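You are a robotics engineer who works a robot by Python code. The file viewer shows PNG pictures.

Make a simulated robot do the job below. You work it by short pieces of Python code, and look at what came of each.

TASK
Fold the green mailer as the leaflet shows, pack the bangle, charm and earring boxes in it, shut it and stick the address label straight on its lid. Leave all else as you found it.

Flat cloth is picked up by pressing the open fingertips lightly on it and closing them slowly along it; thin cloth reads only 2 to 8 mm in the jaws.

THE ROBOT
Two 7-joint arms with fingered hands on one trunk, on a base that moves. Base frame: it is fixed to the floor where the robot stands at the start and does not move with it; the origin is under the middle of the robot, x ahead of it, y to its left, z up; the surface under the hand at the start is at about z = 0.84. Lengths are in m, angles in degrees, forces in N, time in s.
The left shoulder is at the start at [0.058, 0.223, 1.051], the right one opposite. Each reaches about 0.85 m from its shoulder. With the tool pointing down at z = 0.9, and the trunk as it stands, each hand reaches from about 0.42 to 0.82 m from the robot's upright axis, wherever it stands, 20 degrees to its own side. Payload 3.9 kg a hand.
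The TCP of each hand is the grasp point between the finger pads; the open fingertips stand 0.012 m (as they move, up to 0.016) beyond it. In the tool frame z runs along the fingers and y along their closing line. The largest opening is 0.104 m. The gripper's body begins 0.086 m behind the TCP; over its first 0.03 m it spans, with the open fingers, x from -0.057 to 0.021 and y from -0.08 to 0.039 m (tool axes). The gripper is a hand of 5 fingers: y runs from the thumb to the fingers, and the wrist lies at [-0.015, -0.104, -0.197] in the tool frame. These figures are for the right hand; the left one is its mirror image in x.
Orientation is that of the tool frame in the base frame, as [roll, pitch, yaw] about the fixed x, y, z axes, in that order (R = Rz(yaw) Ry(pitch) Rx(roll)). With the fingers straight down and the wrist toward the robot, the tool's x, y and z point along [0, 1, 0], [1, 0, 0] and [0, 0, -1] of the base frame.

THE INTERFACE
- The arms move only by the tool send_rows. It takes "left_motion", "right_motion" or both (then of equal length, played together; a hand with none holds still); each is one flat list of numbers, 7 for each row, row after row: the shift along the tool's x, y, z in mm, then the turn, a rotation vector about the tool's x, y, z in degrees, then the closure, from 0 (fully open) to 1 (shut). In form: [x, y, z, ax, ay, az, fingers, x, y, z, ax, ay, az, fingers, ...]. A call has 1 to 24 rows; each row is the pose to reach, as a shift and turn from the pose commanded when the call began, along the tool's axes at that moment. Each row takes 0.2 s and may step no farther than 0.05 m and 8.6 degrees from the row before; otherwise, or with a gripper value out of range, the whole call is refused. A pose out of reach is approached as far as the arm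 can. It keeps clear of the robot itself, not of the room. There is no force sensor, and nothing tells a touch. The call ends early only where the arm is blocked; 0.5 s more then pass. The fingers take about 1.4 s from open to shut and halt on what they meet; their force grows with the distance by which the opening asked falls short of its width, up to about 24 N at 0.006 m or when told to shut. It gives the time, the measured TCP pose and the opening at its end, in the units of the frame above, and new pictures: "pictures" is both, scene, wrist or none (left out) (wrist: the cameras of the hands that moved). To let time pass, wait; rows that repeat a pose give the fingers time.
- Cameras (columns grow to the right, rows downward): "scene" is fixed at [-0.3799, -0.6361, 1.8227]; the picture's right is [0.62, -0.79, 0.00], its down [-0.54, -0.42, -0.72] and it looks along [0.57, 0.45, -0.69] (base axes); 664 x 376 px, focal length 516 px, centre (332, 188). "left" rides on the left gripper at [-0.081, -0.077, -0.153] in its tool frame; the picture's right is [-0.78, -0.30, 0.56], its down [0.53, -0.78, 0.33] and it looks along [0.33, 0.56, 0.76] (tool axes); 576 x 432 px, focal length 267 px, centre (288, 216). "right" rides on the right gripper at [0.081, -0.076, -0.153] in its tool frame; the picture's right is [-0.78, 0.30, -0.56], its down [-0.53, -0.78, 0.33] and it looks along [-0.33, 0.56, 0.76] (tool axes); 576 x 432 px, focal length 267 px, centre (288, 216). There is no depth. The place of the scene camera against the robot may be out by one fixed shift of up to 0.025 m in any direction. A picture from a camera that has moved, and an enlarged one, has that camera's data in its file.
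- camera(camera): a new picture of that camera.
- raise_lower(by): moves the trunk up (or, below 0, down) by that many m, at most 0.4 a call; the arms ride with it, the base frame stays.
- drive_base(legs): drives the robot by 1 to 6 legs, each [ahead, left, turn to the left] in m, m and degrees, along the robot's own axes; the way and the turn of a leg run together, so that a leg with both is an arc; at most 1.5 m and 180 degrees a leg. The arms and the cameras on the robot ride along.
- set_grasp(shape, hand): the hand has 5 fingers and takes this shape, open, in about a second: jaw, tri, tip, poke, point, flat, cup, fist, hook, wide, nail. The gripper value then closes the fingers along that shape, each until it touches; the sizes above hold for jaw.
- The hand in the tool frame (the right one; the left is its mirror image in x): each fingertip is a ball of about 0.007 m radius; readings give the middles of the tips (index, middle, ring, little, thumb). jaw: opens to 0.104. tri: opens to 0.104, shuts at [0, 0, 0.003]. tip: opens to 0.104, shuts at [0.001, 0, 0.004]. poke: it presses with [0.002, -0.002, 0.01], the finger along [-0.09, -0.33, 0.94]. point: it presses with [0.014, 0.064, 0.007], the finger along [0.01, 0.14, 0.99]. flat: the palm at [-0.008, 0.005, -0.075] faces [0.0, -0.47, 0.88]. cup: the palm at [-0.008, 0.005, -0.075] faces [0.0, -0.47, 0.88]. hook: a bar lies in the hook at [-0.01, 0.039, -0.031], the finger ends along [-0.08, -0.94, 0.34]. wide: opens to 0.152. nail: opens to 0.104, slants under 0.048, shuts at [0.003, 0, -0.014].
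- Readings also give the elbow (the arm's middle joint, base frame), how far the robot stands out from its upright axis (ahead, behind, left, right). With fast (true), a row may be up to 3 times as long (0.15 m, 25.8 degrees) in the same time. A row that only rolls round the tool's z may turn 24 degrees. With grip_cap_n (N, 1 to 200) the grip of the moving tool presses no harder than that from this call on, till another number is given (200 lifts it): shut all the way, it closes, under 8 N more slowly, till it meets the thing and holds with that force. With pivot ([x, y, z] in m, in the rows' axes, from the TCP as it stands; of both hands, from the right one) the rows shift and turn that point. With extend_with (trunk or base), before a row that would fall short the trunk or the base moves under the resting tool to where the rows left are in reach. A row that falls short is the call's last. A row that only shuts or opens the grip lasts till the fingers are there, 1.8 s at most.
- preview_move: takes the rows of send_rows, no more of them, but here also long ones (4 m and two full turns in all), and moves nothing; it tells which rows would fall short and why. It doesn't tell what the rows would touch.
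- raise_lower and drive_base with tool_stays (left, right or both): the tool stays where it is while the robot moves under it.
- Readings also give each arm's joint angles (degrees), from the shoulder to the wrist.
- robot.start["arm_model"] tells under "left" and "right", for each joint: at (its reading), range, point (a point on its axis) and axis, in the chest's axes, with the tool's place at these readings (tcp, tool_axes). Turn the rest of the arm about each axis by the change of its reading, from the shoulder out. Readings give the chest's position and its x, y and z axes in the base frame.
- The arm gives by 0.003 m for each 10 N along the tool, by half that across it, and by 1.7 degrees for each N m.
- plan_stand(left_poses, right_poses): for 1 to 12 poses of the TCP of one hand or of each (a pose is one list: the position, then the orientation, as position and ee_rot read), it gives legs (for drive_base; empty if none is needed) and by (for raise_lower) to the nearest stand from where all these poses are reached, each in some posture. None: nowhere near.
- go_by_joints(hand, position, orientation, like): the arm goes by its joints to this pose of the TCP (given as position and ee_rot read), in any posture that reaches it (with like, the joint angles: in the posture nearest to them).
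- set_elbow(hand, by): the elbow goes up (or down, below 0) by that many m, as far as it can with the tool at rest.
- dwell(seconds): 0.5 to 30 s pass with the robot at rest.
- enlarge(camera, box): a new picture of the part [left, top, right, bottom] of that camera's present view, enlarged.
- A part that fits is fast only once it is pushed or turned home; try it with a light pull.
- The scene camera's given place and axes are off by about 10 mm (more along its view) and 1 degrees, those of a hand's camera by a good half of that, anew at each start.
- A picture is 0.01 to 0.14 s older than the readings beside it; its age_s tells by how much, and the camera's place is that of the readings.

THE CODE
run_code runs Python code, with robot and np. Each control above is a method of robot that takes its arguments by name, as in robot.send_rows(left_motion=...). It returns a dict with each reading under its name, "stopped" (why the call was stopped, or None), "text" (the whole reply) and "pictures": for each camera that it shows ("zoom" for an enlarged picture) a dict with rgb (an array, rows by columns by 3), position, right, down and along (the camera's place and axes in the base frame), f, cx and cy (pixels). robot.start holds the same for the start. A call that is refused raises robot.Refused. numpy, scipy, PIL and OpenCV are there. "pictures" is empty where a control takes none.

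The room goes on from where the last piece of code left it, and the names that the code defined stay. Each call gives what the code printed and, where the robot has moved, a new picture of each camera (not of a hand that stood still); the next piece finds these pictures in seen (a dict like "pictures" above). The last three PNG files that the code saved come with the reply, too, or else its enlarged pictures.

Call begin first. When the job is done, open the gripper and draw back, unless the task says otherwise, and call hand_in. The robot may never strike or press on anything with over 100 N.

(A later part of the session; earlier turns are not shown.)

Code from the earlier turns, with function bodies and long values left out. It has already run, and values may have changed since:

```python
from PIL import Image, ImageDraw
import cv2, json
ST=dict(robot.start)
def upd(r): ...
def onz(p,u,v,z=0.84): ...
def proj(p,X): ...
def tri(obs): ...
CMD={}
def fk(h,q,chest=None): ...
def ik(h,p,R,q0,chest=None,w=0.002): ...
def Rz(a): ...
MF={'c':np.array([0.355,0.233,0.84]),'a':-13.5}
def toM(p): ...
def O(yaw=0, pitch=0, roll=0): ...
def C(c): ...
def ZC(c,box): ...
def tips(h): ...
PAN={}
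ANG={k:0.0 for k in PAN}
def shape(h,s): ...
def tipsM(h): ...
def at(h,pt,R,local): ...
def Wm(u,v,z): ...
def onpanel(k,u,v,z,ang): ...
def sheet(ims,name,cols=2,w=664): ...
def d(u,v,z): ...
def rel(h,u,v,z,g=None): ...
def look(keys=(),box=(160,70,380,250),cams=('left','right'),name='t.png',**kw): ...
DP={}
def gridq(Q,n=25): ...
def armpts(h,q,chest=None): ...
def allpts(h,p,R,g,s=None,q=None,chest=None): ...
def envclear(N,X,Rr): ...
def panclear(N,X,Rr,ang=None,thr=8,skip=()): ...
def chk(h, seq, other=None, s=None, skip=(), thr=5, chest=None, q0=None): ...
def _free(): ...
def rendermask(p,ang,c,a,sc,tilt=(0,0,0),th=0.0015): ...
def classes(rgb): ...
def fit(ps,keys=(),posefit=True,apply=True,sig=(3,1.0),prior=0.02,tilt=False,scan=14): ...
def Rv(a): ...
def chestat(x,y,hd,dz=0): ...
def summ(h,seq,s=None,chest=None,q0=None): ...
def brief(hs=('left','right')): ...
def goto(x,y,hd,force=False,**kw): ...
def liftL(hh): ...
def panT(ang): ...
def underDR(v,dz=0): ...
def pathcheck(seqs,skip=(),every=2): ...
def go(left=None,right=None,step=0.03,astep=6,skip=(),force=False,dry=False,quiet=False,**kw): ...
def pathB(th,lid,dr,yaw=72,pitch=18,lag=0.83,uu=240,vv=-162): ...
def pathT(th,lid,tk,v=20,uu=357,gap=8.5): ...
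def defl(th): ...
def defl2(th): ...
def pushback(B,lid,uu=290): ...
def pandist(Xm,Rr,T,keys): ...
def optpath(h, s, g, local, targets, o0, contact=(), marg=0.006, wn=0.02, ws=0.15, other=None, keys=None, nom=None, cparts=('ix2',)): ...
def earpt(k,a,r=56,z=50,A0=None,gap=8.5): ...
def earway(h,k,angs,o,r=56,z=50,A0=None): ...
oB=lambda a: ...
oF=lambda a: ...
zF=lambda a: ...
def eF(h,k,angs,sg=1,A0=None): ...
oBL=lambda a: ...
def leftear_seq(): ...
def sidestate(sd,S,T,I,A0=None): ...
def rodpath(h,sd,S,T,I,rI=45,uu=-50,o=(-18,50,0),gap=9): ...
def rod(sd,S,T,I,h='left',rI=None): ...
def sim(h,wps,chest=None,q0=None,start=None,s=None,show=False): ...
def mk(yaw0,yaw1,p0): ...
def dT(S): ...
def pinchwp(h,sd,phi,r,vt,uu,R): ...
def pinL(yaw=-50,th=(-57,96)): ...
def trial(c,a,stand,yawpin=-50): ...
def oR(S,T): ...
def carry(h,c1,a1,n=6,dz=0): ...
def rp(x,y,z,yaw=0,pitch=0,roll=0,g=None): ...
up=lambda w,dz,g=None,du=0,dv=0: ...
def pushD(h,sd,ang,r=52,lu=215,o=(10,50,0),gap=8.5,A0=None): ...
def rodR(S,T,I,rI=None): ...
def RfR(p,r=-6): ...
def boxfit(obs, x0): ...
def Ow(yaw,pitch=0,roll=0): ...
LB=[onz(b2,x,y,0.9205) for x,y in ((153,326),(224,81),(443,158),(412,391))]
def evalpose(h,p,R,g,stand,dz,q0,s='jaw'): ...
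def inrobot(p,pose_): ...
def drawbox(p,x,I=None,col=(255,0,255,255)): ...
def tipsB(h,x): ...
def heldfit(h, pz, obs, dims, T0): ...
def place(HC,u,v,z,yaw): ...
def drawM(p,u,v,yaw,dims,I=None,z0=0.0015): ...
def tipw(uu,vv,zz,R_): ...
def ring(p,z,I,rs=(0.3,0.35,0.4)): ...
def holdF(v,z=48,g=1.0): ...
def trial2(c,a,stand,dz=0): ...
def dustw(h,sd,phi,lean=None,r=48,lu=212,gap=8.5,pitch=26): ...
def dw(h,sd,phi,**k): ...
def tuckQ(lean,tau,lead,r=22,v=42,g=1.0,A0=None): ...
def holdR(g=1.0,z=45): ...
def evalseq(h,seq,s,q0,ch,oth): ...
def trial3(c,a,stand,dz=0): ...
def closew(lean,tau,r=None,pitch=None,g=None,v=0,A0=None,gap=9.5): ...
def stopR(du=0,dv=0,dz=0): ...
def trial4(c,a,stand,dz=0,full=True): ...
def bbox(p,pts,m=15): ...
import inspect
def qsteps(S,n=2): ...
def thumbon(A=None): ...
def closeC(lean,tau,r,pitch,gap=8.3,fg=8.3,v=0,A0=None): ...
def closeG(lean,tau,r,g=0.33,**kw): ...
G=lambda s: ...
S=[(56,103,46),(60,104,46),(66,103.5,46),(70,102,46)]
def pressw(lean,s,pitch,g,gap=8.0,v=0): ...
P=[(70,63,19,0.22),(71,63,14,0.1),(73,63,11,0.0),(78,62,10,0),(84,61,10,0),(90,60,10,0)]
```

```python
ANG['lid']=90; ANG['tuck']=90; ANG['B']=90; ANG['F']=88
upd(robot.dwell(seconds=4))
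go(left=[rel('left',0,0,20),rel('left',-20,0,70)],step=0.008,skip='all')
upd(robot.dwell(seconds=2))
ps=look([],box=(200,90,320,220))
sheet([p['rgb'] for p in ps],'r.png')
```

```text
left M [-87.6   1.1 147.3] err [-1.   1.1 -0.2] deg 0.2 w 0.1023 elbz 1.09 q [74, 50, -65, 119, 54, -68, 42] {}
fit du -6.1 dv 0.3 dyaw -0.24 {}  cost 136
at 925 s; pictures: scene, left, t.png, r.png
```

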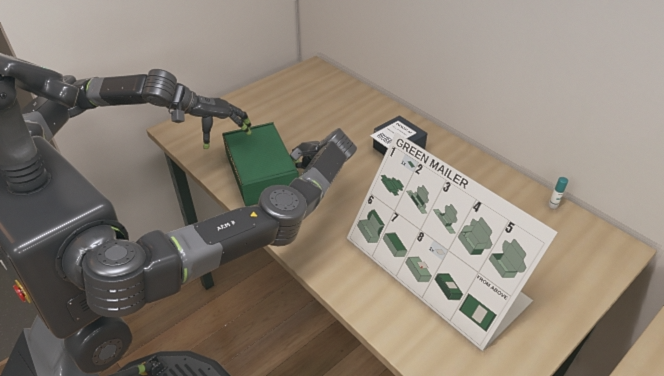

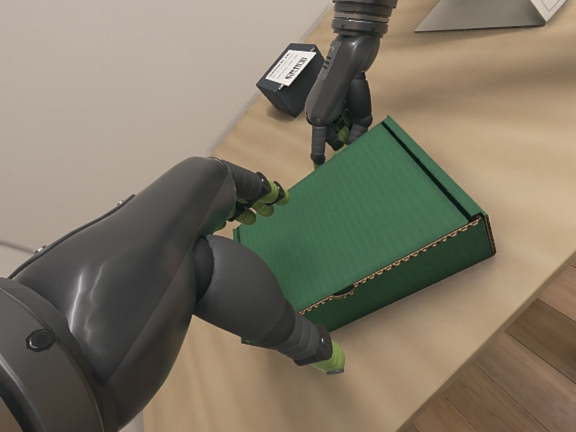

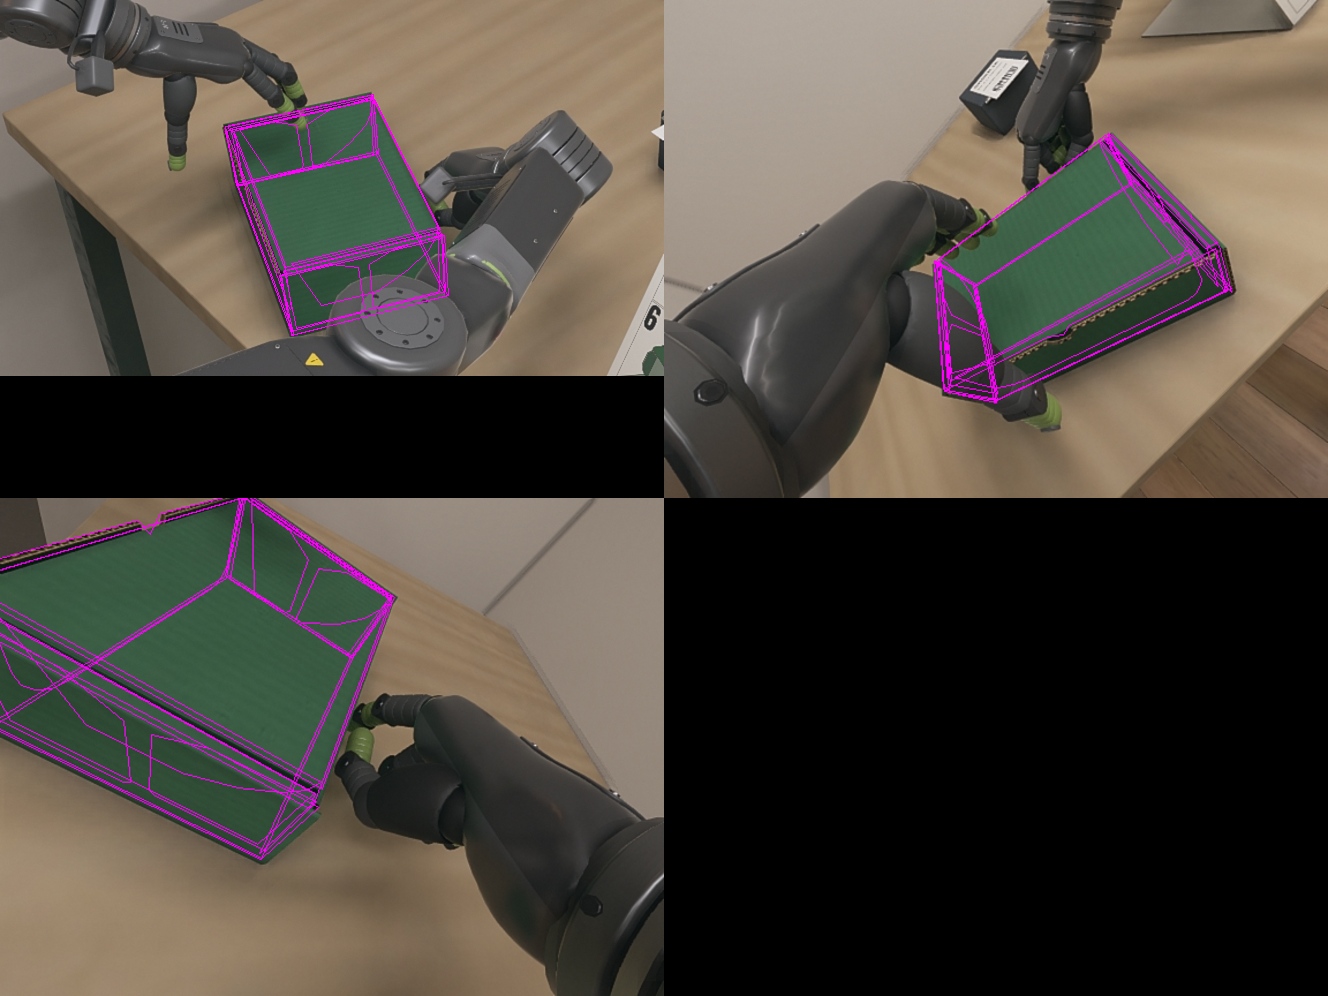

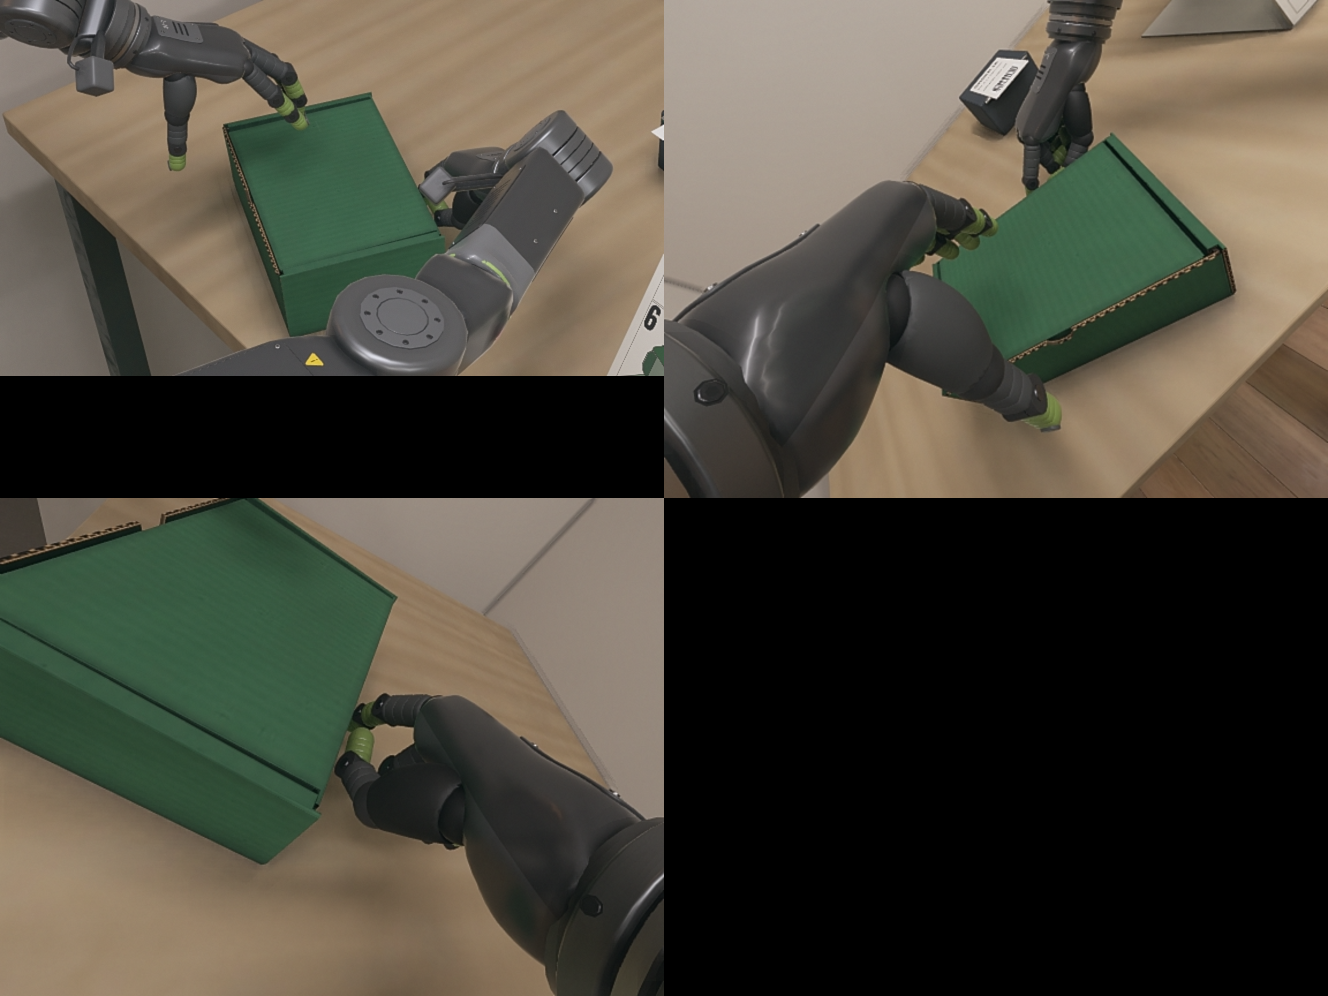

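```python
print(MF)
p,R=CMD['right']
go(right=[(p+d(15,0,0),R,0.0),(p+d(10,-10,70),O(60,4,5),0.0),(Wm(70,-120,150),O(25,10,0),0.0)],left=[(Wm(-90,120,220),O(0,10,0),0.0)],skip=('B','lid'))
shape('right','jaw')
a=ZC('scene',(360,105,440,165)); b=ZC('scene',(395,240,505,340)); c=C('right')
sheet([a['rgb'],b['rgb'],c['rgb']],'r.png')
```

```text
{'c': array([0.3702, 0.2048, 0.8432]), 'a': np.float64(-31.563525036845313)}
left M [-88.7 121.1 221.9] err [1.3 1.1 1.9] deg 0.3 w 0.1023 elbz 1.13 q [79, 59, -57, 104, 74, -67, 18] {'wall': (80, 'elbow')}
right M [  68.1 -118.7  151.9] err [-1.9  1.3  1.9] deg 0.3 w 0.0 elbz 1.24 q [109, 21, -110, 96, 55, -66, 88] {}
at 929 s; pictures: scene, right, left, r.png
```

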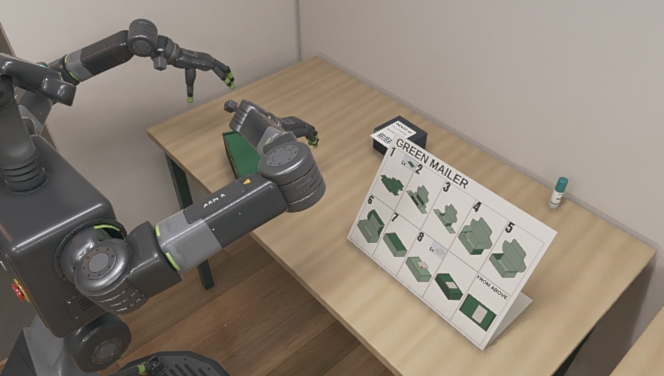

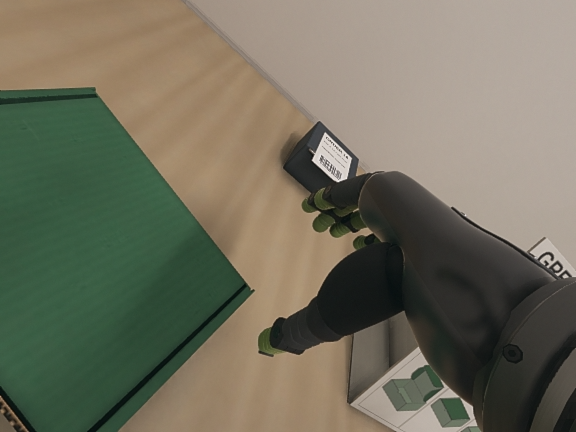

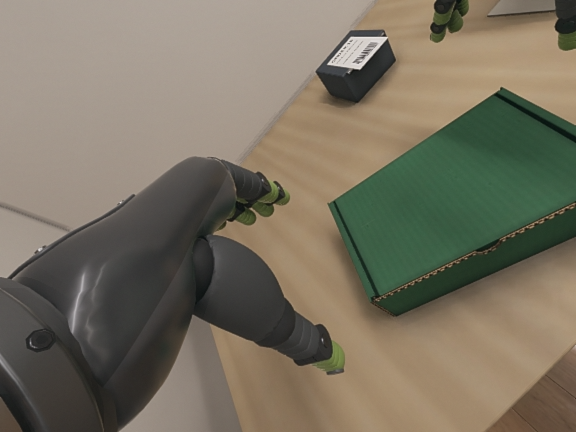

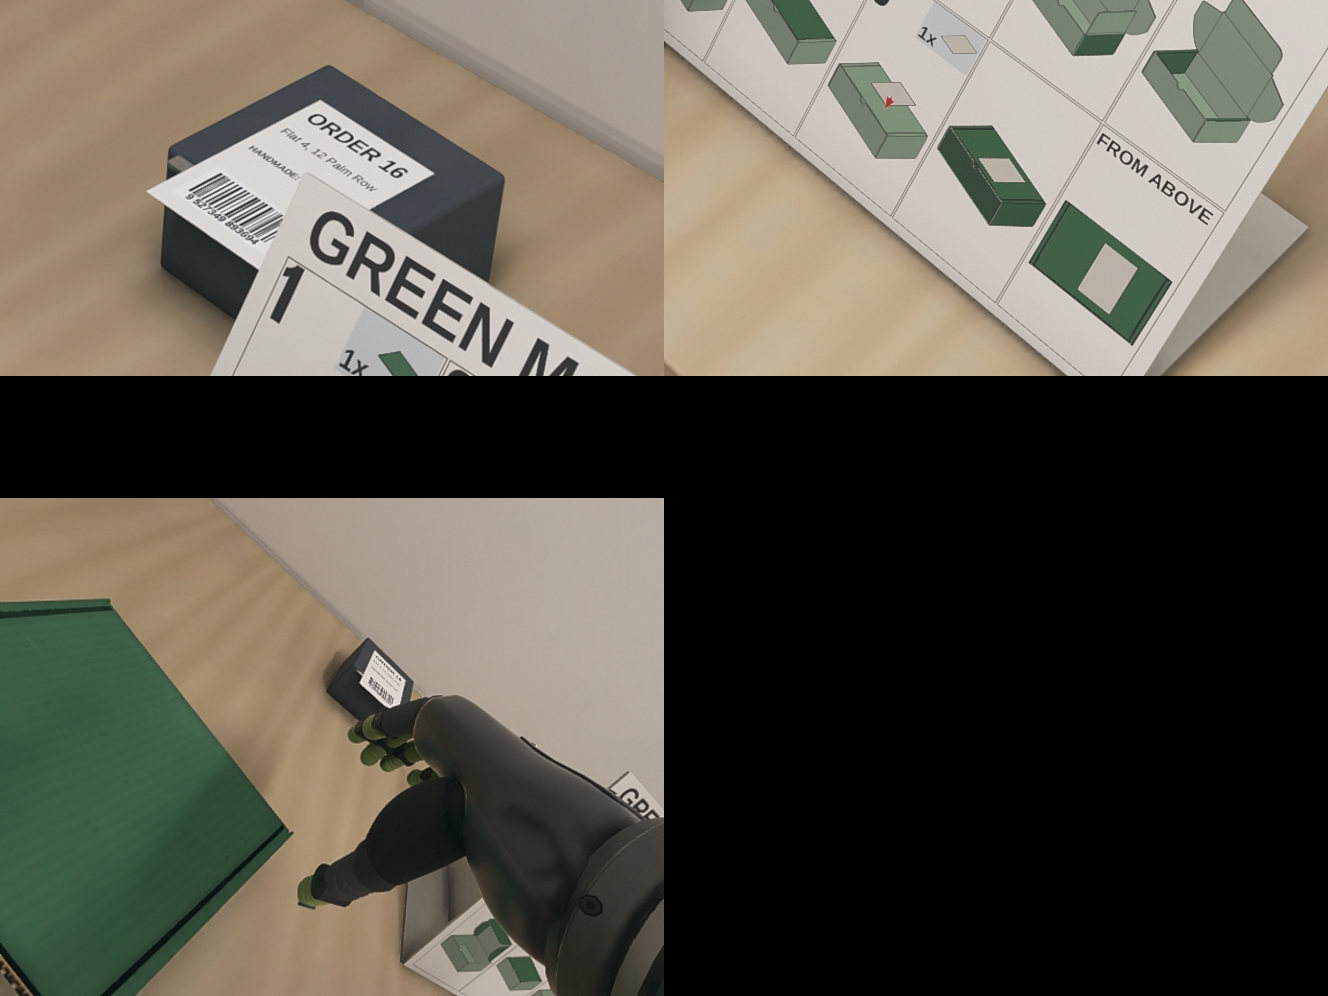

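```python
b=ZC('scene',(450,285,505,340)); I=b['rgb']; print(I.shape)
Image.fromarray(I).resize((I.shape[1]*2,I.shape[0]*2),Image.BICUBIC).save('r.png')
hsv=cv2.cvtColor(I,cv2.COLOR_RGB2HSV); f=I.astype(float)
g=((f[...,1]>f[...,0]+8)|(f.sum(2)<200)).astype(np.uint8)
n,lab,st,ce=cv2.connectedComponentsWithStats(g); k=1+np.argmax(st[1:,4]); m=(lab==k).astype(np.uint8)
cs,hi=cv2.findContours(m,cv2.RETR_CCOMP,cv2.CHAIN_APPROX_NONE)
cs=sorted(cs,key=cv2.contourArea,reverse=True)[:2]
Q=[cv2.approxPolyDP(c,8,True)[:,0].astype(np.float32) for c in cs]; print(Q)
```

```text
(376, 664, 3)
[array([[270.,  57.],
       [204., 170.],
       [391., 320.],
       [463., 204.]], dtype=float32), array([[342., 133.],
       [402., 179.],
       [350., 264.],
       [290., 217.]], dtype=float32)]
at 929 s; pictures: r.png
```

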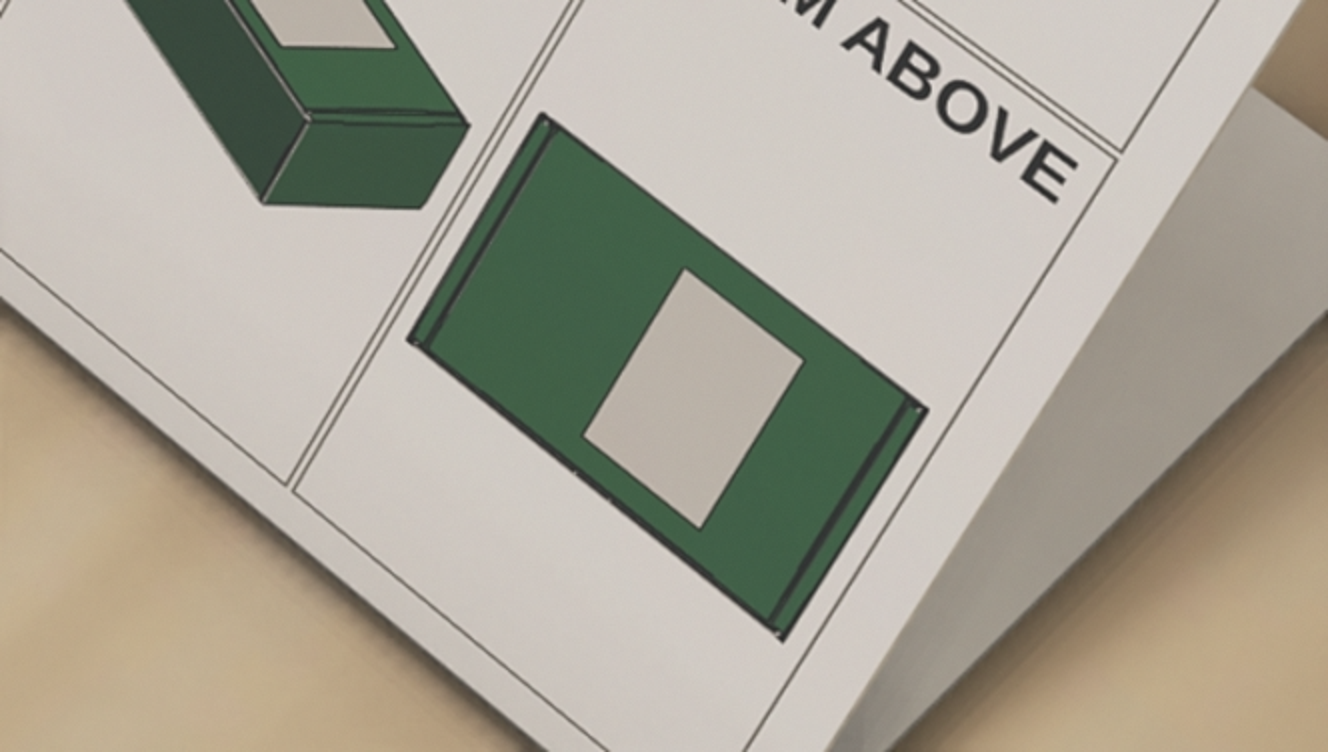

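```python
print('walls',np.round(onpanel('SL',0,PAN['SL'][1][1]*1000,0,ANG),1) if False else '')
T=panT(ANG)
for k in ('SL','TL','F','B','lid','tuck','DL'):
    ol=PAN[k][3]; X=(np.c_[ol,np.zeros(len(ol))]@T[k][:3,:3].T+T[k][:3,3])*1000; print(k,np.round(X.min(0),1),np.round(X.max(0),1))
src=np.float32([[542,113],[407,340],[783,641],[928,409]]); dst=np.float32([[80,124],[-80,124],[-80,-124],[80,-124]])
Hm=cv2.getPerspectiveTransform(src,dst); L=cv2.perspectiveTransform(np.float32([[[684,268],[804,360],[700,529],[583,436]]]),Hm)[0]; print(np.round(L,1),L.mean(0))
print(LB); print(np.round(DP.min(0),3),np.round(DP.max(0),3)) if hasattr(DP,'min') else print(DP)
```

```text
walls 
SL [-78000.    121. 120879.] [ 78000.    121. 198879.]
TL [ -75000. -206680.      78.] [  75000. -198680.      78.]
F [  -5466.3 -117500.    76876.1] [ -2761.6 117500.  154328.9]
B [     77. -117500.   76923.] [    77. 117500. 155923.]
lid [-305767. -110000.      79.] [-155767.  110000.      79.]
tuck [    -73. -105000. -379615.] [    -73.  105000. -305615.]
DL [-298767.    -4559.7 -178249.9] [-157767.    -2766.6 -109773.3]
[[ 58.3  18.2]
 [ 58.5 -58.6]
 [-58.6 -58.7]
 [-58.7  17.7]] [ -0.1258 -20.3321]
[array([0.6232, 0.0022, 0.9205]), array([ 0.7333, -0.0235,  0.9205]), array([ 0.717 , -0.0972,  0.9205]), array([ 0.6062, -0.0717,  0.9205])]
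{'tbl': array([ 0.7675, -0.0117,  0.9189]), 'tfl': array([0.6636, 0.0133, 0.9164]), 'bfl': array([0.6635, 0.0125, 0.846 ]), 'tbr': array([ 0.7425, -0.1248,  0.9184]), 'lfl': array([0.6269, 0.0012, 0.9203]), 'lbl': array([ 0.7373, -0.0258,  0.9212]), 'lbr': array([ 0.7236, -0.0975,  0.9205])}
at 929 s; pictures: none, as the robot has not moved
```

```python
LY=-13.1; LF=(LB[0]+LB[3])/2+np.array([0.002,0,0])
def Lw(a,b,z): return LF+Rz(LY)@np.array([a,b,z])/1000
def pinchL(h,pitch,a=14,z=0,b=0,g=0.75):
    R=Ow(LY,pitch,0); l=np.array([4 if h=='left' else -4,0,3.5])/1000
    return Lw(a,b,z)-R@l,R,g
def test(h,w,base,dz=0,q0=None):
    ch=chestat(*base,dz); q=np.array(ST[h+'_joint angles'],float) if q0 is None else np.array(q0,float)
    q,e=ik(h,w[0],w[1],q,ch); P=allpts(h,w[0],w[1],w[2],'jaw',q,ch)
    pc=panclear(*P,thr=60); m=min(pc.items(),key=lambda kv:kv[1][1]) if pc else None
    print(h,base,dz,'e %.0f'%e,np.round(q).astype(int).tolist(),m,{k:v for k,v in envclear(*P).items() if v[0]<80},'elb',np.round(fk(h,q,ch)[2][3],2))
for pitch in (45,52,60):
    print(pitch)
    for base in ((-0.08,0.17,-10),(-0.08,0.25,-15)):
        test('right',pinchL('right',pitch),base,q0=[60,30,-50,80,20,-40,60])
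    for base in ((-0.08,-0.10,-10),(-0.10,-0.2,-10)):
        test('left',pinchL('left',pitch),base,q0=[60,30,-50,80,20,-40,40])
```

```text
45
right (-0.08, 0.17, -10) 0 e 0 [57, 13, -59, 68, -26, -48, 77] ('SR', ('wrist', 48, 'out')) {'leaf': (70, 'fore'), 'disp': (8, 'f22'), 'table': (58, 'th2')} elb [ 0.16 -0.15  0.98]
right (-0.08, 0.25, -15) 0 e 0 [58, 13, -54, 61, -24, -36, 73] ('SR', ('wrist', 48, 'out')) {'disp': (8, 'f22'), 'table': (58, 'th2')} elb [ 0.13 -0.1   0.98]
left (-0.08, -0.1, -10) 0 e 0 [45, 31, -47, 87, -16, -38, 65] ('F', ('fore', -10, 'out')) {'leaf': (63, 'cam'), 'disp': (8, 'f22'), 'table': (42, 'elbow')} elb [0.21 0.23 0.96]
left (-0.1, -0.2, -10) 0 e 0 [38, 36, -32, 84, 0, -26, 46] ('SR', ('fore', -11, 'out')) {'leaf': (63, 'cam'), 'disp': (8, 'f22'), 'table': (44, 'elbow')} elb [0.16 0.17 0.95]
52
right (-0.08, 0.17, -10) 0 e 0 [55, 13, -61, 66, -39, -47, 88] ('SR', ('wrist', 28, 'out')) {'leaf': (67, 'fore'), 'disp': (10, 'f22'), 'table': (55, 'elbow')} elb [ 0.15 -0.15  0.97]
right (-0.08, 0.25, -15) 0 e 0 [56, 13, -56, 60, -41, -34, 88] ('SR', ('wrist', 28, 'out')) {'disp': (10, 'f22'), 'table': (56, 'th2')} elb [ 0.12 -0.09  0.97]
left (-0.08, -0.1, -10) 0 e 0 [38, 27, -40, 86, -31, -31, 70] ('lid', ('fore', -38, 'out')) {'leaf': (65, 'cam'), 'disp': (10, 'f22'), 'table': (17, 'elbow')} elb [0.19 0.22 0.93]
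left (-0.1, -0.2, -10) 0 e 0 [31, 28, -20, 83, -6, -17, 39] ('SR', ('fore', -14, 'out')) {'leaf': (65, 'cam'), 'disp': (10, 'f22'), 'table': (21, 'elbow')} elb [0.14 0.14 0.91]
60
right (-0.08, 0.17, -10) 0 e 0 [53, 11, -60, 63, -56, -46, 101] ('SR', ('wrist', 15, 'out')) {'leaf': (64, 'fore'), 'disp': (12, 'f22'), 'table': (37, 'wrist')} elb [ 0.14 -0.14  0.96]
right (-0.08, 0.25, -15) 0 e 0 [55, 13, -60, 57, -60, -36, 109] ('SR', ('wrist', 15, 'out')) {'disp': (12, 'f22'), 'table': (37, 'wrist')} elb [ 0.12 -0.09  0.97]
left (-0.08, -0.1, -10) 0 e 0 [36, 25, -39, 83, -56, -28, 91] ('lid', ('fore', -52, 'in')) {'leaf': (69, 'cam'), 'disp': (12, 'f22'), 'table': (10, 'elbow')} elb [0.18 0.21 0.92]
left (-0.1, -0.2, -10) 0 e 0 [27, 20, -9, 80, -3, -5, 25] ('SR', ('fore', -22, 'out')) {'leaf': (69, 'cam'), 'disp': (12, 'f22'), 'table': (3, 'fore')} elb [0.12 0.1  0.89]
at 929 s; pictures: none, as the robot has not moved
```

```python
ZL=80.5
def placeR(pitch=52,u=-44,v=-20,z=ZL+18,g=1.0,yaw=0):
    R=O(yaw,pitch,0); return at('right',(u,v,z),R,(4,0,3.5)),R,g
for base in ((-0.207,0.167,-6),(-0.25,0.30,-10),(-0.28,0.36,-15),(-0.30,0.42,-20),(-0.32,0.45,-10)):
    test('right',placeR(),base,q0=[60,30,-50,80,-20,-40,60])
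    R=O(-70,0,0); test('left',(at('left',(40,-20,ZL+8),R,(0,7,4)),R,1.0),base)
print(ST['robot x, y, heading'],ST['chest position'],{k:v for k,v in ST.items() if 'stands' in k or 'trunk' in k})
```

```text
right (-0.207, 0.167, -6) 0 e 0 [47, -18, -73, 72, -54, -103, 80] ('lid', ('th2', 6, 'out')) {} elb [0.02 0.04 0.94]
left (-0.207, 0.167, -6) 0 e 0 [80, 12, -57, 41, 94, -87, -71] ('lid', ('f22', 0, 'out')) {} elb [0.16 0.4  1.1 ]
right (-0.25, 0.3, -10) 0 e 0 [47, -2, -67, 84, -49, -92, 77] ('lid', ('th2', 6, 'out')) {} elb [-0.03  0.07  0.93]
left (-0.25, 0.3, -10) 0 e 22 [90, -8, -86, 7, 122, -74, -81] ('lid', ('f22', 0, 'out')) {} elb [0.12 0.4  1.15]
right (-0.28, 0.36, -15) 0 e 0 [49, -1, -64, 79, -46, -82, 79] ('lid', ('th2', 6, 'out')) {} elb [-0.08  0.1   0.94]
left (-0.28, 0.36, -15) 0 e 42 [89, -7, -74, 7, 109, -67, -78] ('lid', ('f22', 0, 'out')) {} elb [0.09 0.43 1.14]
right (-0.3, 0.42, -20) 0 e 0 [51, 0, -62, 74, -44, -72, 80] ('lid', ('th2', 6, 'out')) {} elb [-0.11  0.14  0.95]
left (-0.3, 0.42, -20) 0 e 58 [88, -6, -70, 7, 104, -61, -76] ('lid', ('f22', 0, 'out')) {} elb [0.08 0.46 1.14]
right (-0.32, 0.45, -10) 0 e 0 [49, 13, -56, 81, -42, -73, 80] ('lid', ('th2', 6, 'out')) {} elb [-0.11  0.13  0.95]
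left (-0.32, 0.45, -10) 0 e 105 [87, -17, -71, 7, 104, -49, -77] ('lid', ('f22', 0, 'out')) {} elb [0.02 0.5  1.14]
[-0.2069, 0.1667, -6.0] [-0.2242, 0.1698, 1.1627] {'trunk travel left (down, up)': [-0.276, 0.116], 'stands out': [0.65, 0.379, 0.573, 0.391]}
at 929 s; pictures: none, as the robot has not moved
```

```python
B1=(-0.09,0.19,-12)
def campose(h,p,R):
    if h=='left': c=np.array([-0.081,-0.077,-0.153]); r=[-0.78,-0.30,0.56]; dn=[0.53,-0.78,0.33]; al=[0.33,0.56,0.76]
    else: c=np.array([0.081,-0.076,-0.153]); r=[-0.78,0.30,-0.56]; dn=[-0.53,-0.78,0.33]; al=[-0.33,0.56,0.76]
    return dict(position=p+R@c,right=R@r,down=R@dn,along=R@al,f=267,cx=288,cy=216)
def pix(h,p,R,X):
    c=campose(h,p,R); v=np.array(X)-c['position']; return np.round([288+267*(v@c['right'])/(v@c['along']),216+267*(v@c['down'])/(v@c['along'])]),round(float(np.linalg.norm(v)),2)
for p,o in (((0.62,0.26,1.0),(-35,35,0)),((0.60,0.24,1.02),(-40,30,0)),((0.58,0.24,1.05),(-45,25,0)),((0.66,0.26,1.0),(-35,45,0))):
    w=(np.array(p),Ow(*o),0.0); test('left',w,B1); print('   ',pix('left',w[0],w[1],LF))
test('right',pinchL('right',52),B1,q0=[60,30,-50,80,20,-40,60])
```

```text
left (-0.09, 0.19, -12) 0 e 0 [63, 46, -55, 85, 53, -30, 16] None {} elb [0.23 0.58 1.05]
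    (array([529., 107.]), 0.39)
left (-0.09, 0.19, -12) 0 e 0 [69, 45, -56, 86, 63, -38, 9] None {} elb [0.25 0.57 1.07]
    (array([472., 131.]), 0.4)
left (-0.09, 0.19, -12) 0 e 0 [74, 45, -57, 86, 73, -46, 2] None {} elb [0.25 0.57 1.09]
    (array([435., 145.]), 0.43)
left (-0.09, 0.19, -12) 0 e 0 [58, 39, -46, 75, 61, -19, -3] None {} elb [0.24 0.55 1.02]
    (array([607., 116.]), 0.37)
right (-0.09, 0.19, -12) 0 e 0 [57, 11, -61, 61, -40, -42, 90] ('SR', ('wrist', 28, 'out')) {'leaf': (77, 'fore'), 'disp': (10, 'f22'), 'table': (56, 'th2')} elb [ 0.14 -0.13  0.98]
at 929 s; pictures: none, as the robot has not moved
```

```python
wr=rp(0.62,-0.07,1.06,-1,40,0,0.5); wl=rp(0.60,0.22,1.10,-15,25,0,0.5)
sim('right',[wr]); sim('left',[wl])
go(right=[wr],left=[wl])
goto(*B1); brief()
a=ZC('scene',(360,105,440,165)); sheet([a['rgb'],C('right')['rgb'],C('left')['rgb']],'r.png')
```

```text
err 0 margin 33 j6min 66 dq 7 {} [109, 26, -114, 105, 19, -72, 106]
err 0 margin 40 j6min 60 dq 8 {'wall': 84} [78, 53, -56, 104, 53, -60, 35]
left M [-26.  126.2 256.6] err [-0.5  3.3 -0.2] deg 0.2 w 0.0498 elbz 1.12 q [80, 54, -58, 104, 54, -60, 36] {'wall': (96, 'elbow')}
right M [ 116.8 -128.   219.7] err [-0.9  2.1  2.9] deg 0.5 w 0.0539 elbz 1.24 q [110, 26, -114, 105, 19, -71, 106] {}
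base [-0.0966, 0.1895, -11.8] None
left M [105.4 156.5 255.8] err [0. 0. 0.] deg 0.0 w 0.0516 elbz 1.12 q [80, 54, -58, 104, 54, -60, 36] {'wall': (78, 'elbow')}
right M [ 222.8 -109.7  219. ] err [0. 0. 0.] deg 0.0 w 0.0515 elbz 1.24 q [111, 26, -114, 105, 20, -71, 106] {}
at 933 s; pictures: scene, right, left, r.png
```

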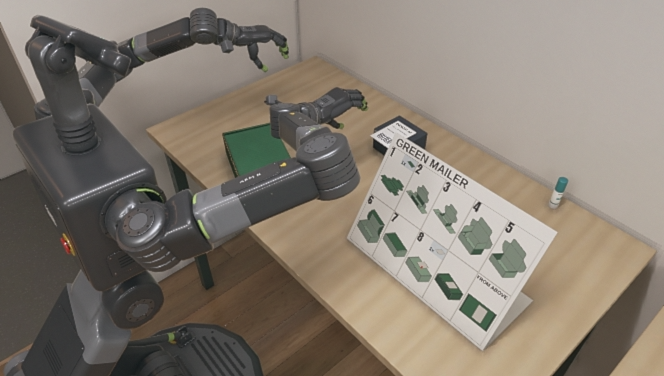

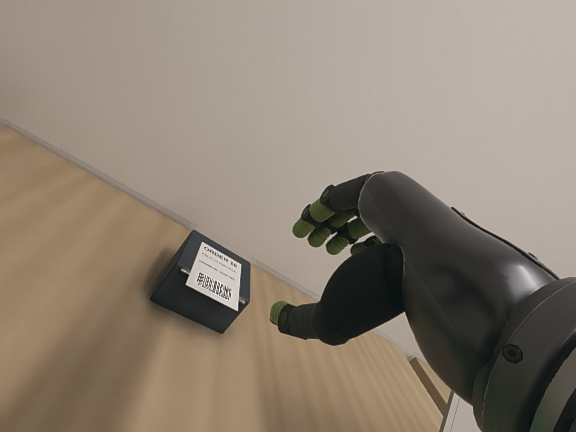

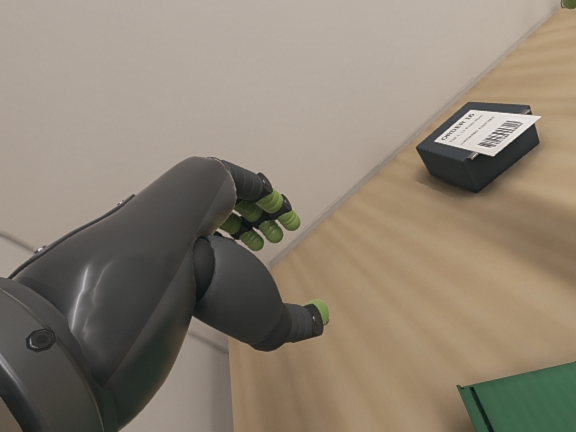

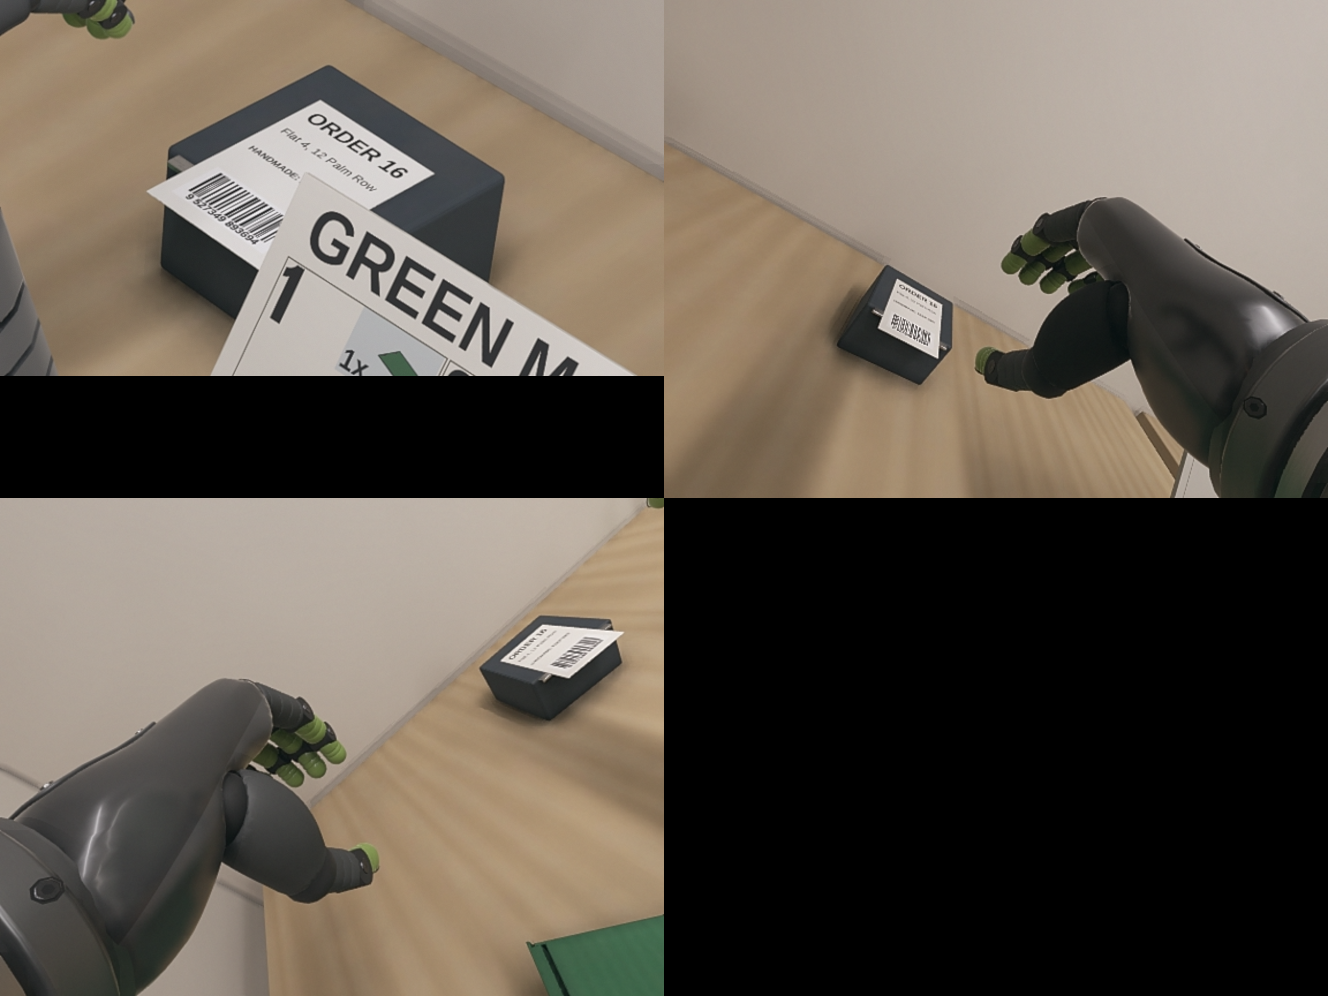

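```python
wl=(np.array([0.60,0.22,1.03]),Ow(-48,28,0),0.5)
w=pinchL('right',52); wr=(Lw(-70,0,70),w[1],0.7)
sim('right',[wr,w]); sim('left',[wl]); print(go(right=[wr],left=[wl],dry=True))
```

```text
err 0 margin 26 j6min 57 dq 9 {'leaf': 82, 'disp': 10} [87, 11, -121, 62, -11, -57, 127]
err 0 margin 45 j6min 40 dq 15 {'wall': 85} [74, 42, -59, 80, 79, -40, -7]
True
at 933 s; pictures: none, as the robot has not moved
```

```python
go(right=[wr],left=[wl])
def zoomon(c,X,mar=1.5,minw=100):
    p=C(c); U=np.array([proj(p,x) for x in X]); ce=(U.min(0)+U.max(0))/2; H_,W_=p['rgb'].shape[:2]
    w_=max(minw,(U.max(0)-U.min(0))[0]*mar,(U.max(0)-U.min(0))[1]*mar*W_/H_); w_=min(w_,W_); h_=w_*H_/W_
    l=np.clip(ce[0]-w_/2,0,W_-w_); t=np.clip(ce[1]-h_/2,0,H_-h_)
    return ZC(c,(int(l),int(t),int(l+w_),int(t+h_)))
def mark(p,X,col=(255,0,255),closed=True):
    I=p['rgb'].copy(); U=np.array([proj(p,x) for x in X]); cv2.polylines(I,[np.round(U*16).astype(np.int32)],closed,col,1,cv2.LINE_AA,4); return I
zs=[zoomon(c,LB) for c in ('right','left','scene')]
sheet([mark(p,LB) for p in zs],'r.png')
```

```text
left M [189.  134.3 188.5] err [1.1 1.  1.7] deg 0.5 w 0.0516 elbz 1.09 q [75, 42, -60, 80, 80, -39, -8] {}
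right M [270.  -96.7 147.9] err [1.  0.4 0.6] deg 0.2 w 0.0323 elbz 1.17 q [98, 21, -120, 92, -5, -72, 120] {}
at 934 s; pictures: scene, right, left, r.png
```

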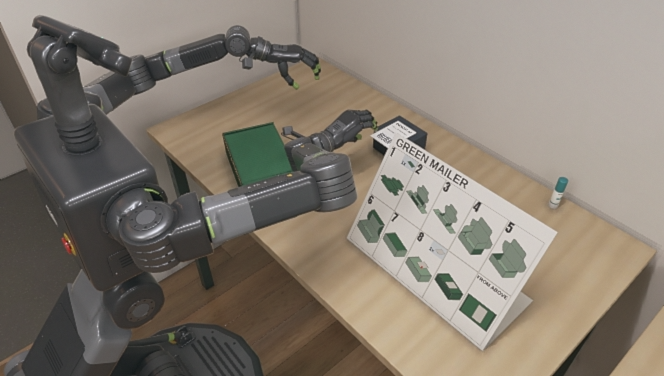

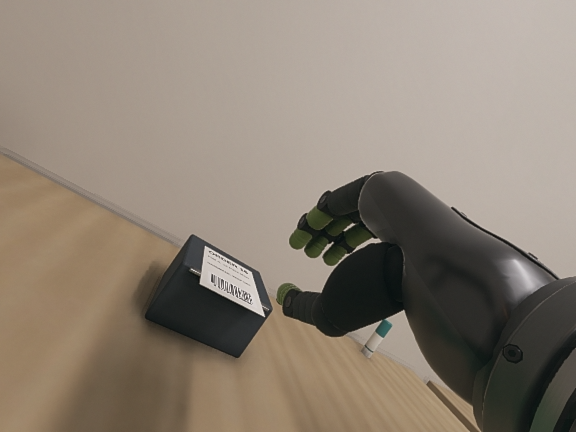

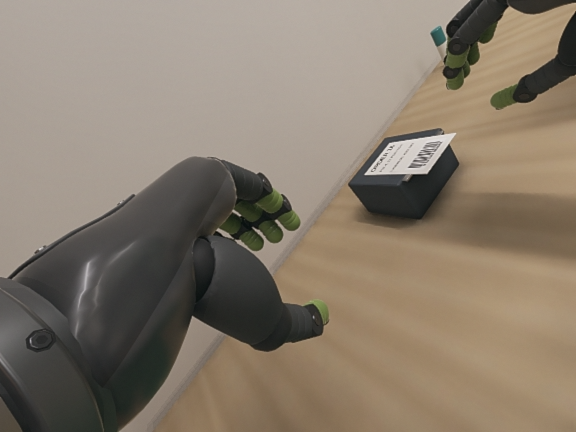

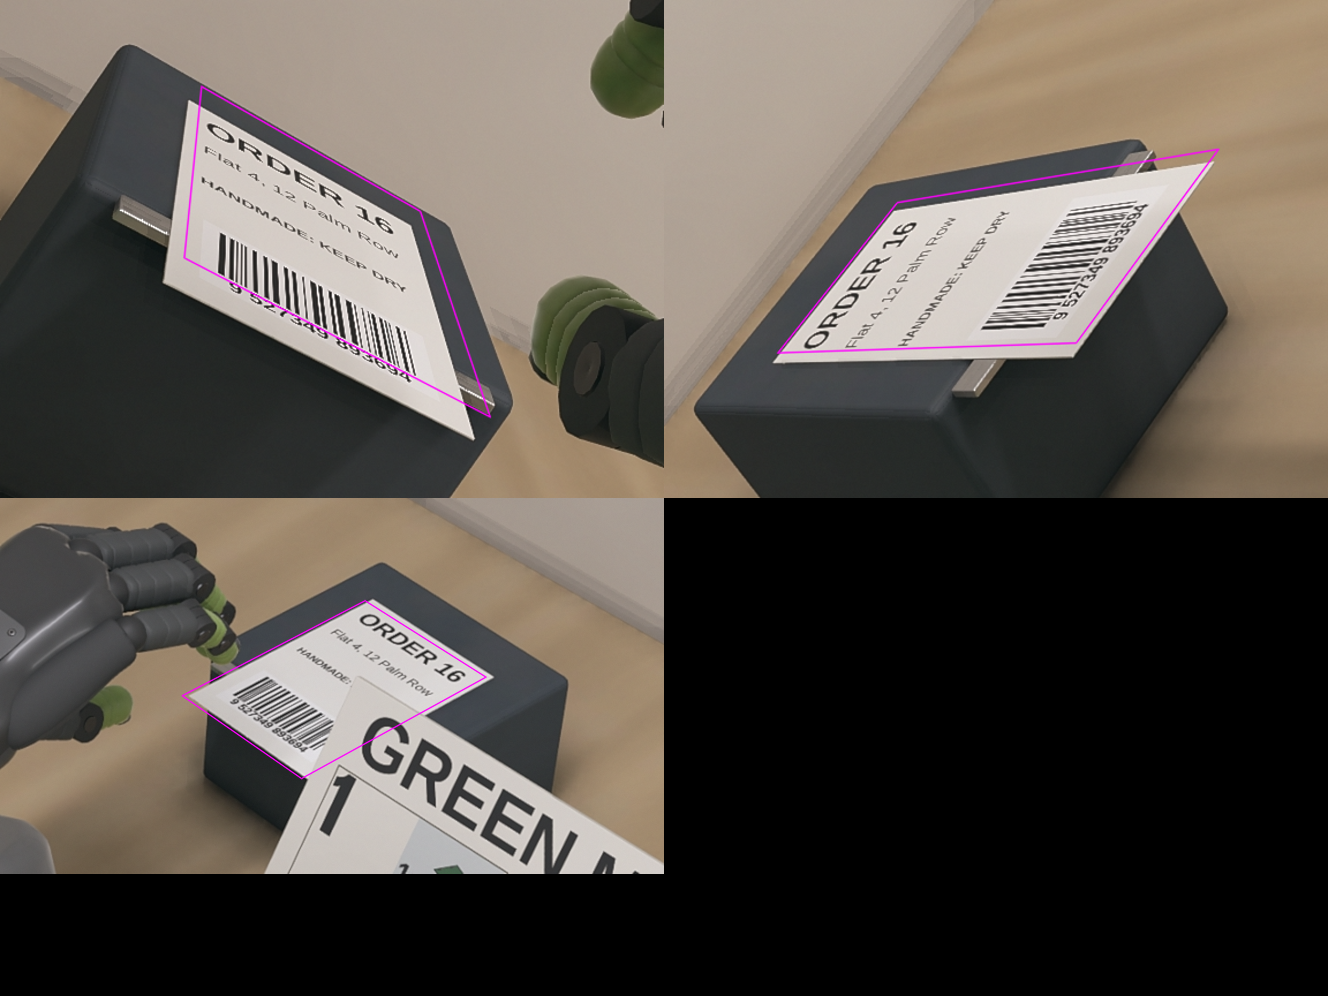

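```python
k=576/664
Rp=[(163,283),(189,100),(411,222),(474,438),(112,214),(494,403)]; Lp=[(1074,357),(774,362),(893,210),(1213,163),(974,393),(1154,153)]
LB2=[]
for a,b in zip(Rp,Lp):
    X,e=tri([(zs[0],a[0]*k,a[1]*k),(zs[1],(b[0]-664)*k,b[1]*k)]); print(np.round(X,4),e); LB2.append(X)
LB2=np.array(LB2)
print([round(np.linalg.norm(LB2[i]-LB2[(i+1)%4])*1000,1) for i in range(4)])
ax=(LB2[1]+LB2[2]-LB2[0]-LB2[3]); print('yaw',np.degrees(np.arctan2(ax[1],ax[0])))
bx=(LB2[0]+LB2[1]-LB2[2]-LB2[3]); print('yaw2',np.degrees(np.arctan2(bx[1],bx[0]))-90)
print('bar',((LB2[4]+LB2[5])/2-(LB2[0]+LB2[3])/2)*1000)
for (u,v) in ((185,198),(373,101),(493,179)): print(np.round(onz(zs[2],u,v,LB2[:4,2].mean()),4))
```

```text
[0.6271 0.0004 0.9131] [array([ 4.1, -2.3]), array([0.9, 3.1])]
[ 0.7399 -0.026   0.914 ] [array([ 2.4, -1.2]), array([0.5, 2. ])]
[ 0.7233 -0.1014  0.9147] [array([ 1.7, -0.9]), array([0.2, 1.6])]
[ 0.6112 -0.0762  0.9128] [array([ 2.6, -1.4]), array([0.3, 2.3])]
[0.6545 0.0067 0.911 ] [array([ 5.7, -3. ]), array([1.3, 4.3])]
[ 0.6316 -0.0923  0.9123] [array([ 1.1, -0.6]), array([0.1, 1. ])]
[np.float64(115.9), np.float64(77.2), np.float64(114.9), np.float64(78.3)]
yaw -12.927273258536928
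yaw2 -12.081356972693257
bar [23.9041 -4.8582 -1.2348]
[0.6313 0.0056 0.9136]
[ 0.745  -0.0214  0.9136]
[ 0.7272 -0.0959  0.9136]
at 934 s; pictures: none, as the robot has not moved
```

```python
LB=[x for x in LB2[:4]]; LY=-12.7; LF=(LB[0]+LB[3])/2; LF[2]=0.9133
PP_=56
w=pinchL('right',PP_,a=16,g=0.7)
pre=[pinchL('right',PP_,a=-45,z=15,g=0.7),pinchL('right',PP_,a=-25,z=0,g=0.7),pinchL('right',PP_,a=0,z=0,g=0.7)]
q=sim('right',pre+[w]); chk('right',[('p',*x,ANG) for x in pre+[w]],thr=40)
print(go(right=pre,dry=True))
```

```text
err 0 margin 24 j6min 58 dq 8 {'leaf': 75, 'disp': 6} [85, 9, -123, 58, -17, -58, 132]
p [293, -88, 87] {'B': ('cam', 9, 'out'), 'lid': ('cam', 9, 'out'), 'eBR': ('wrist', 14, 'out'), 'SR': ('wrist', 10, 'out'), 'TR': ('wrist', 10, 'out'), 'IR': ('wrist', 17, 'in'), 'DR': ('wrist', 19, 'out')} {'disp': (56, 'f22')} other (194, 'cam', 'th2') q [89, 16, -123, 79, -15, -71, 128] 
p [311, -82, 72] {'B': ('wrist', 7, 'out'), 'lid': ('cam', 12, 'out'), 'eBR': ('wrist', 8, 'out'), 'SR': ('wrist', 4, 'out'), 'TR': ('wrist', 6, 'out'), 'IR': ('wrist', 13, 'in'), 'DR': ('wrist', 14, 'out')} {'disp': (32, 'f22')} other (189, 'cam', 'th2') q [86, 14, -123, 72, -16, -67, 130] 
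p [335, -74, 72] {'B': ('wrist', 16, 'out'), 'lid': ('wrist', 21, 'out'), 'eBR': ('wrist', 17, 'out'), 'SR': ('wrist', 14, 'out'), 'TR': ('wrist', 16, 'out'), 'IR': ('wrist', 21, 'in'), 'DR': ('wrist', 22, 'out')} {'disp': (10, 'f22')} other (179, 'cam', 'th2') q [86, 11, -123, 64, -16, -62, 132] 
p [350, -68, 72] {'B': ('wrist', 26, 'out'), 'lid': ('wrist', 29, 'out'), 'eBR': ('wrist', 26, 'out'), 'SR': ('wrist', 23, 'out'), 'TR': ('wrist', 26, 'out'), 'IR': ('wrist', 31, 'in'), 'DR': ('wrist', 31, 'out')} {'disp': (6, 'ix2')} other (174, 'cam', 'th2') q [85, 9, -123, 58, -17, -58, 133] 
near {('right', 'disp'): (10, 'f22', 4)}
True
at 934 s; pictures: none, as the robot has not moved
```

```python
pre=[pinchL('right',46,a=-40,z=15,g=0.7),pinchL('right',47,a=-20,z=0,g=0.7),pinchL('right',52,a=0,z=0,g=0.7)]
go(right=pre,step=0.012,astep=3)
def tipsL(h='right'): return np.round((np.array(tips(h))-LF)@Rz(LY)*1000,1)
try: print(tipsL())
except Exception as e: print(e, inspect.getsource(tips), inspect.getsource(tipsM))
XX=LB+[Lw(-40,0,-30),Lw(0,0,40)]
zs=[zoomon(c,XX) for c in ('right','left','scene')]
sheet([mark(p,LB) for p in zs],'r.png')
```

```text
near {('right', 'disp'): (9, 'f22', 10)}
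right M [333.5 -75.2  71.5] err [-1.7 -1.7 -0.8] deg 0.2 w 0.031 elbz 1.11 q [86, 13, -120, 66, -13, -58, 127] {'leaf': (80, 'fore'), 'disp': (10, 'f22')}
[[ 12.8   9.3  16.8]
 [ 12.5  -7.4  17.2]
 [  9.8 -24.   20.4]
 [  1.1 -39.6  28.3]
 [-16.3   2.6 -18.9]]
at 937 s; pictures: scene, right, r.png
```

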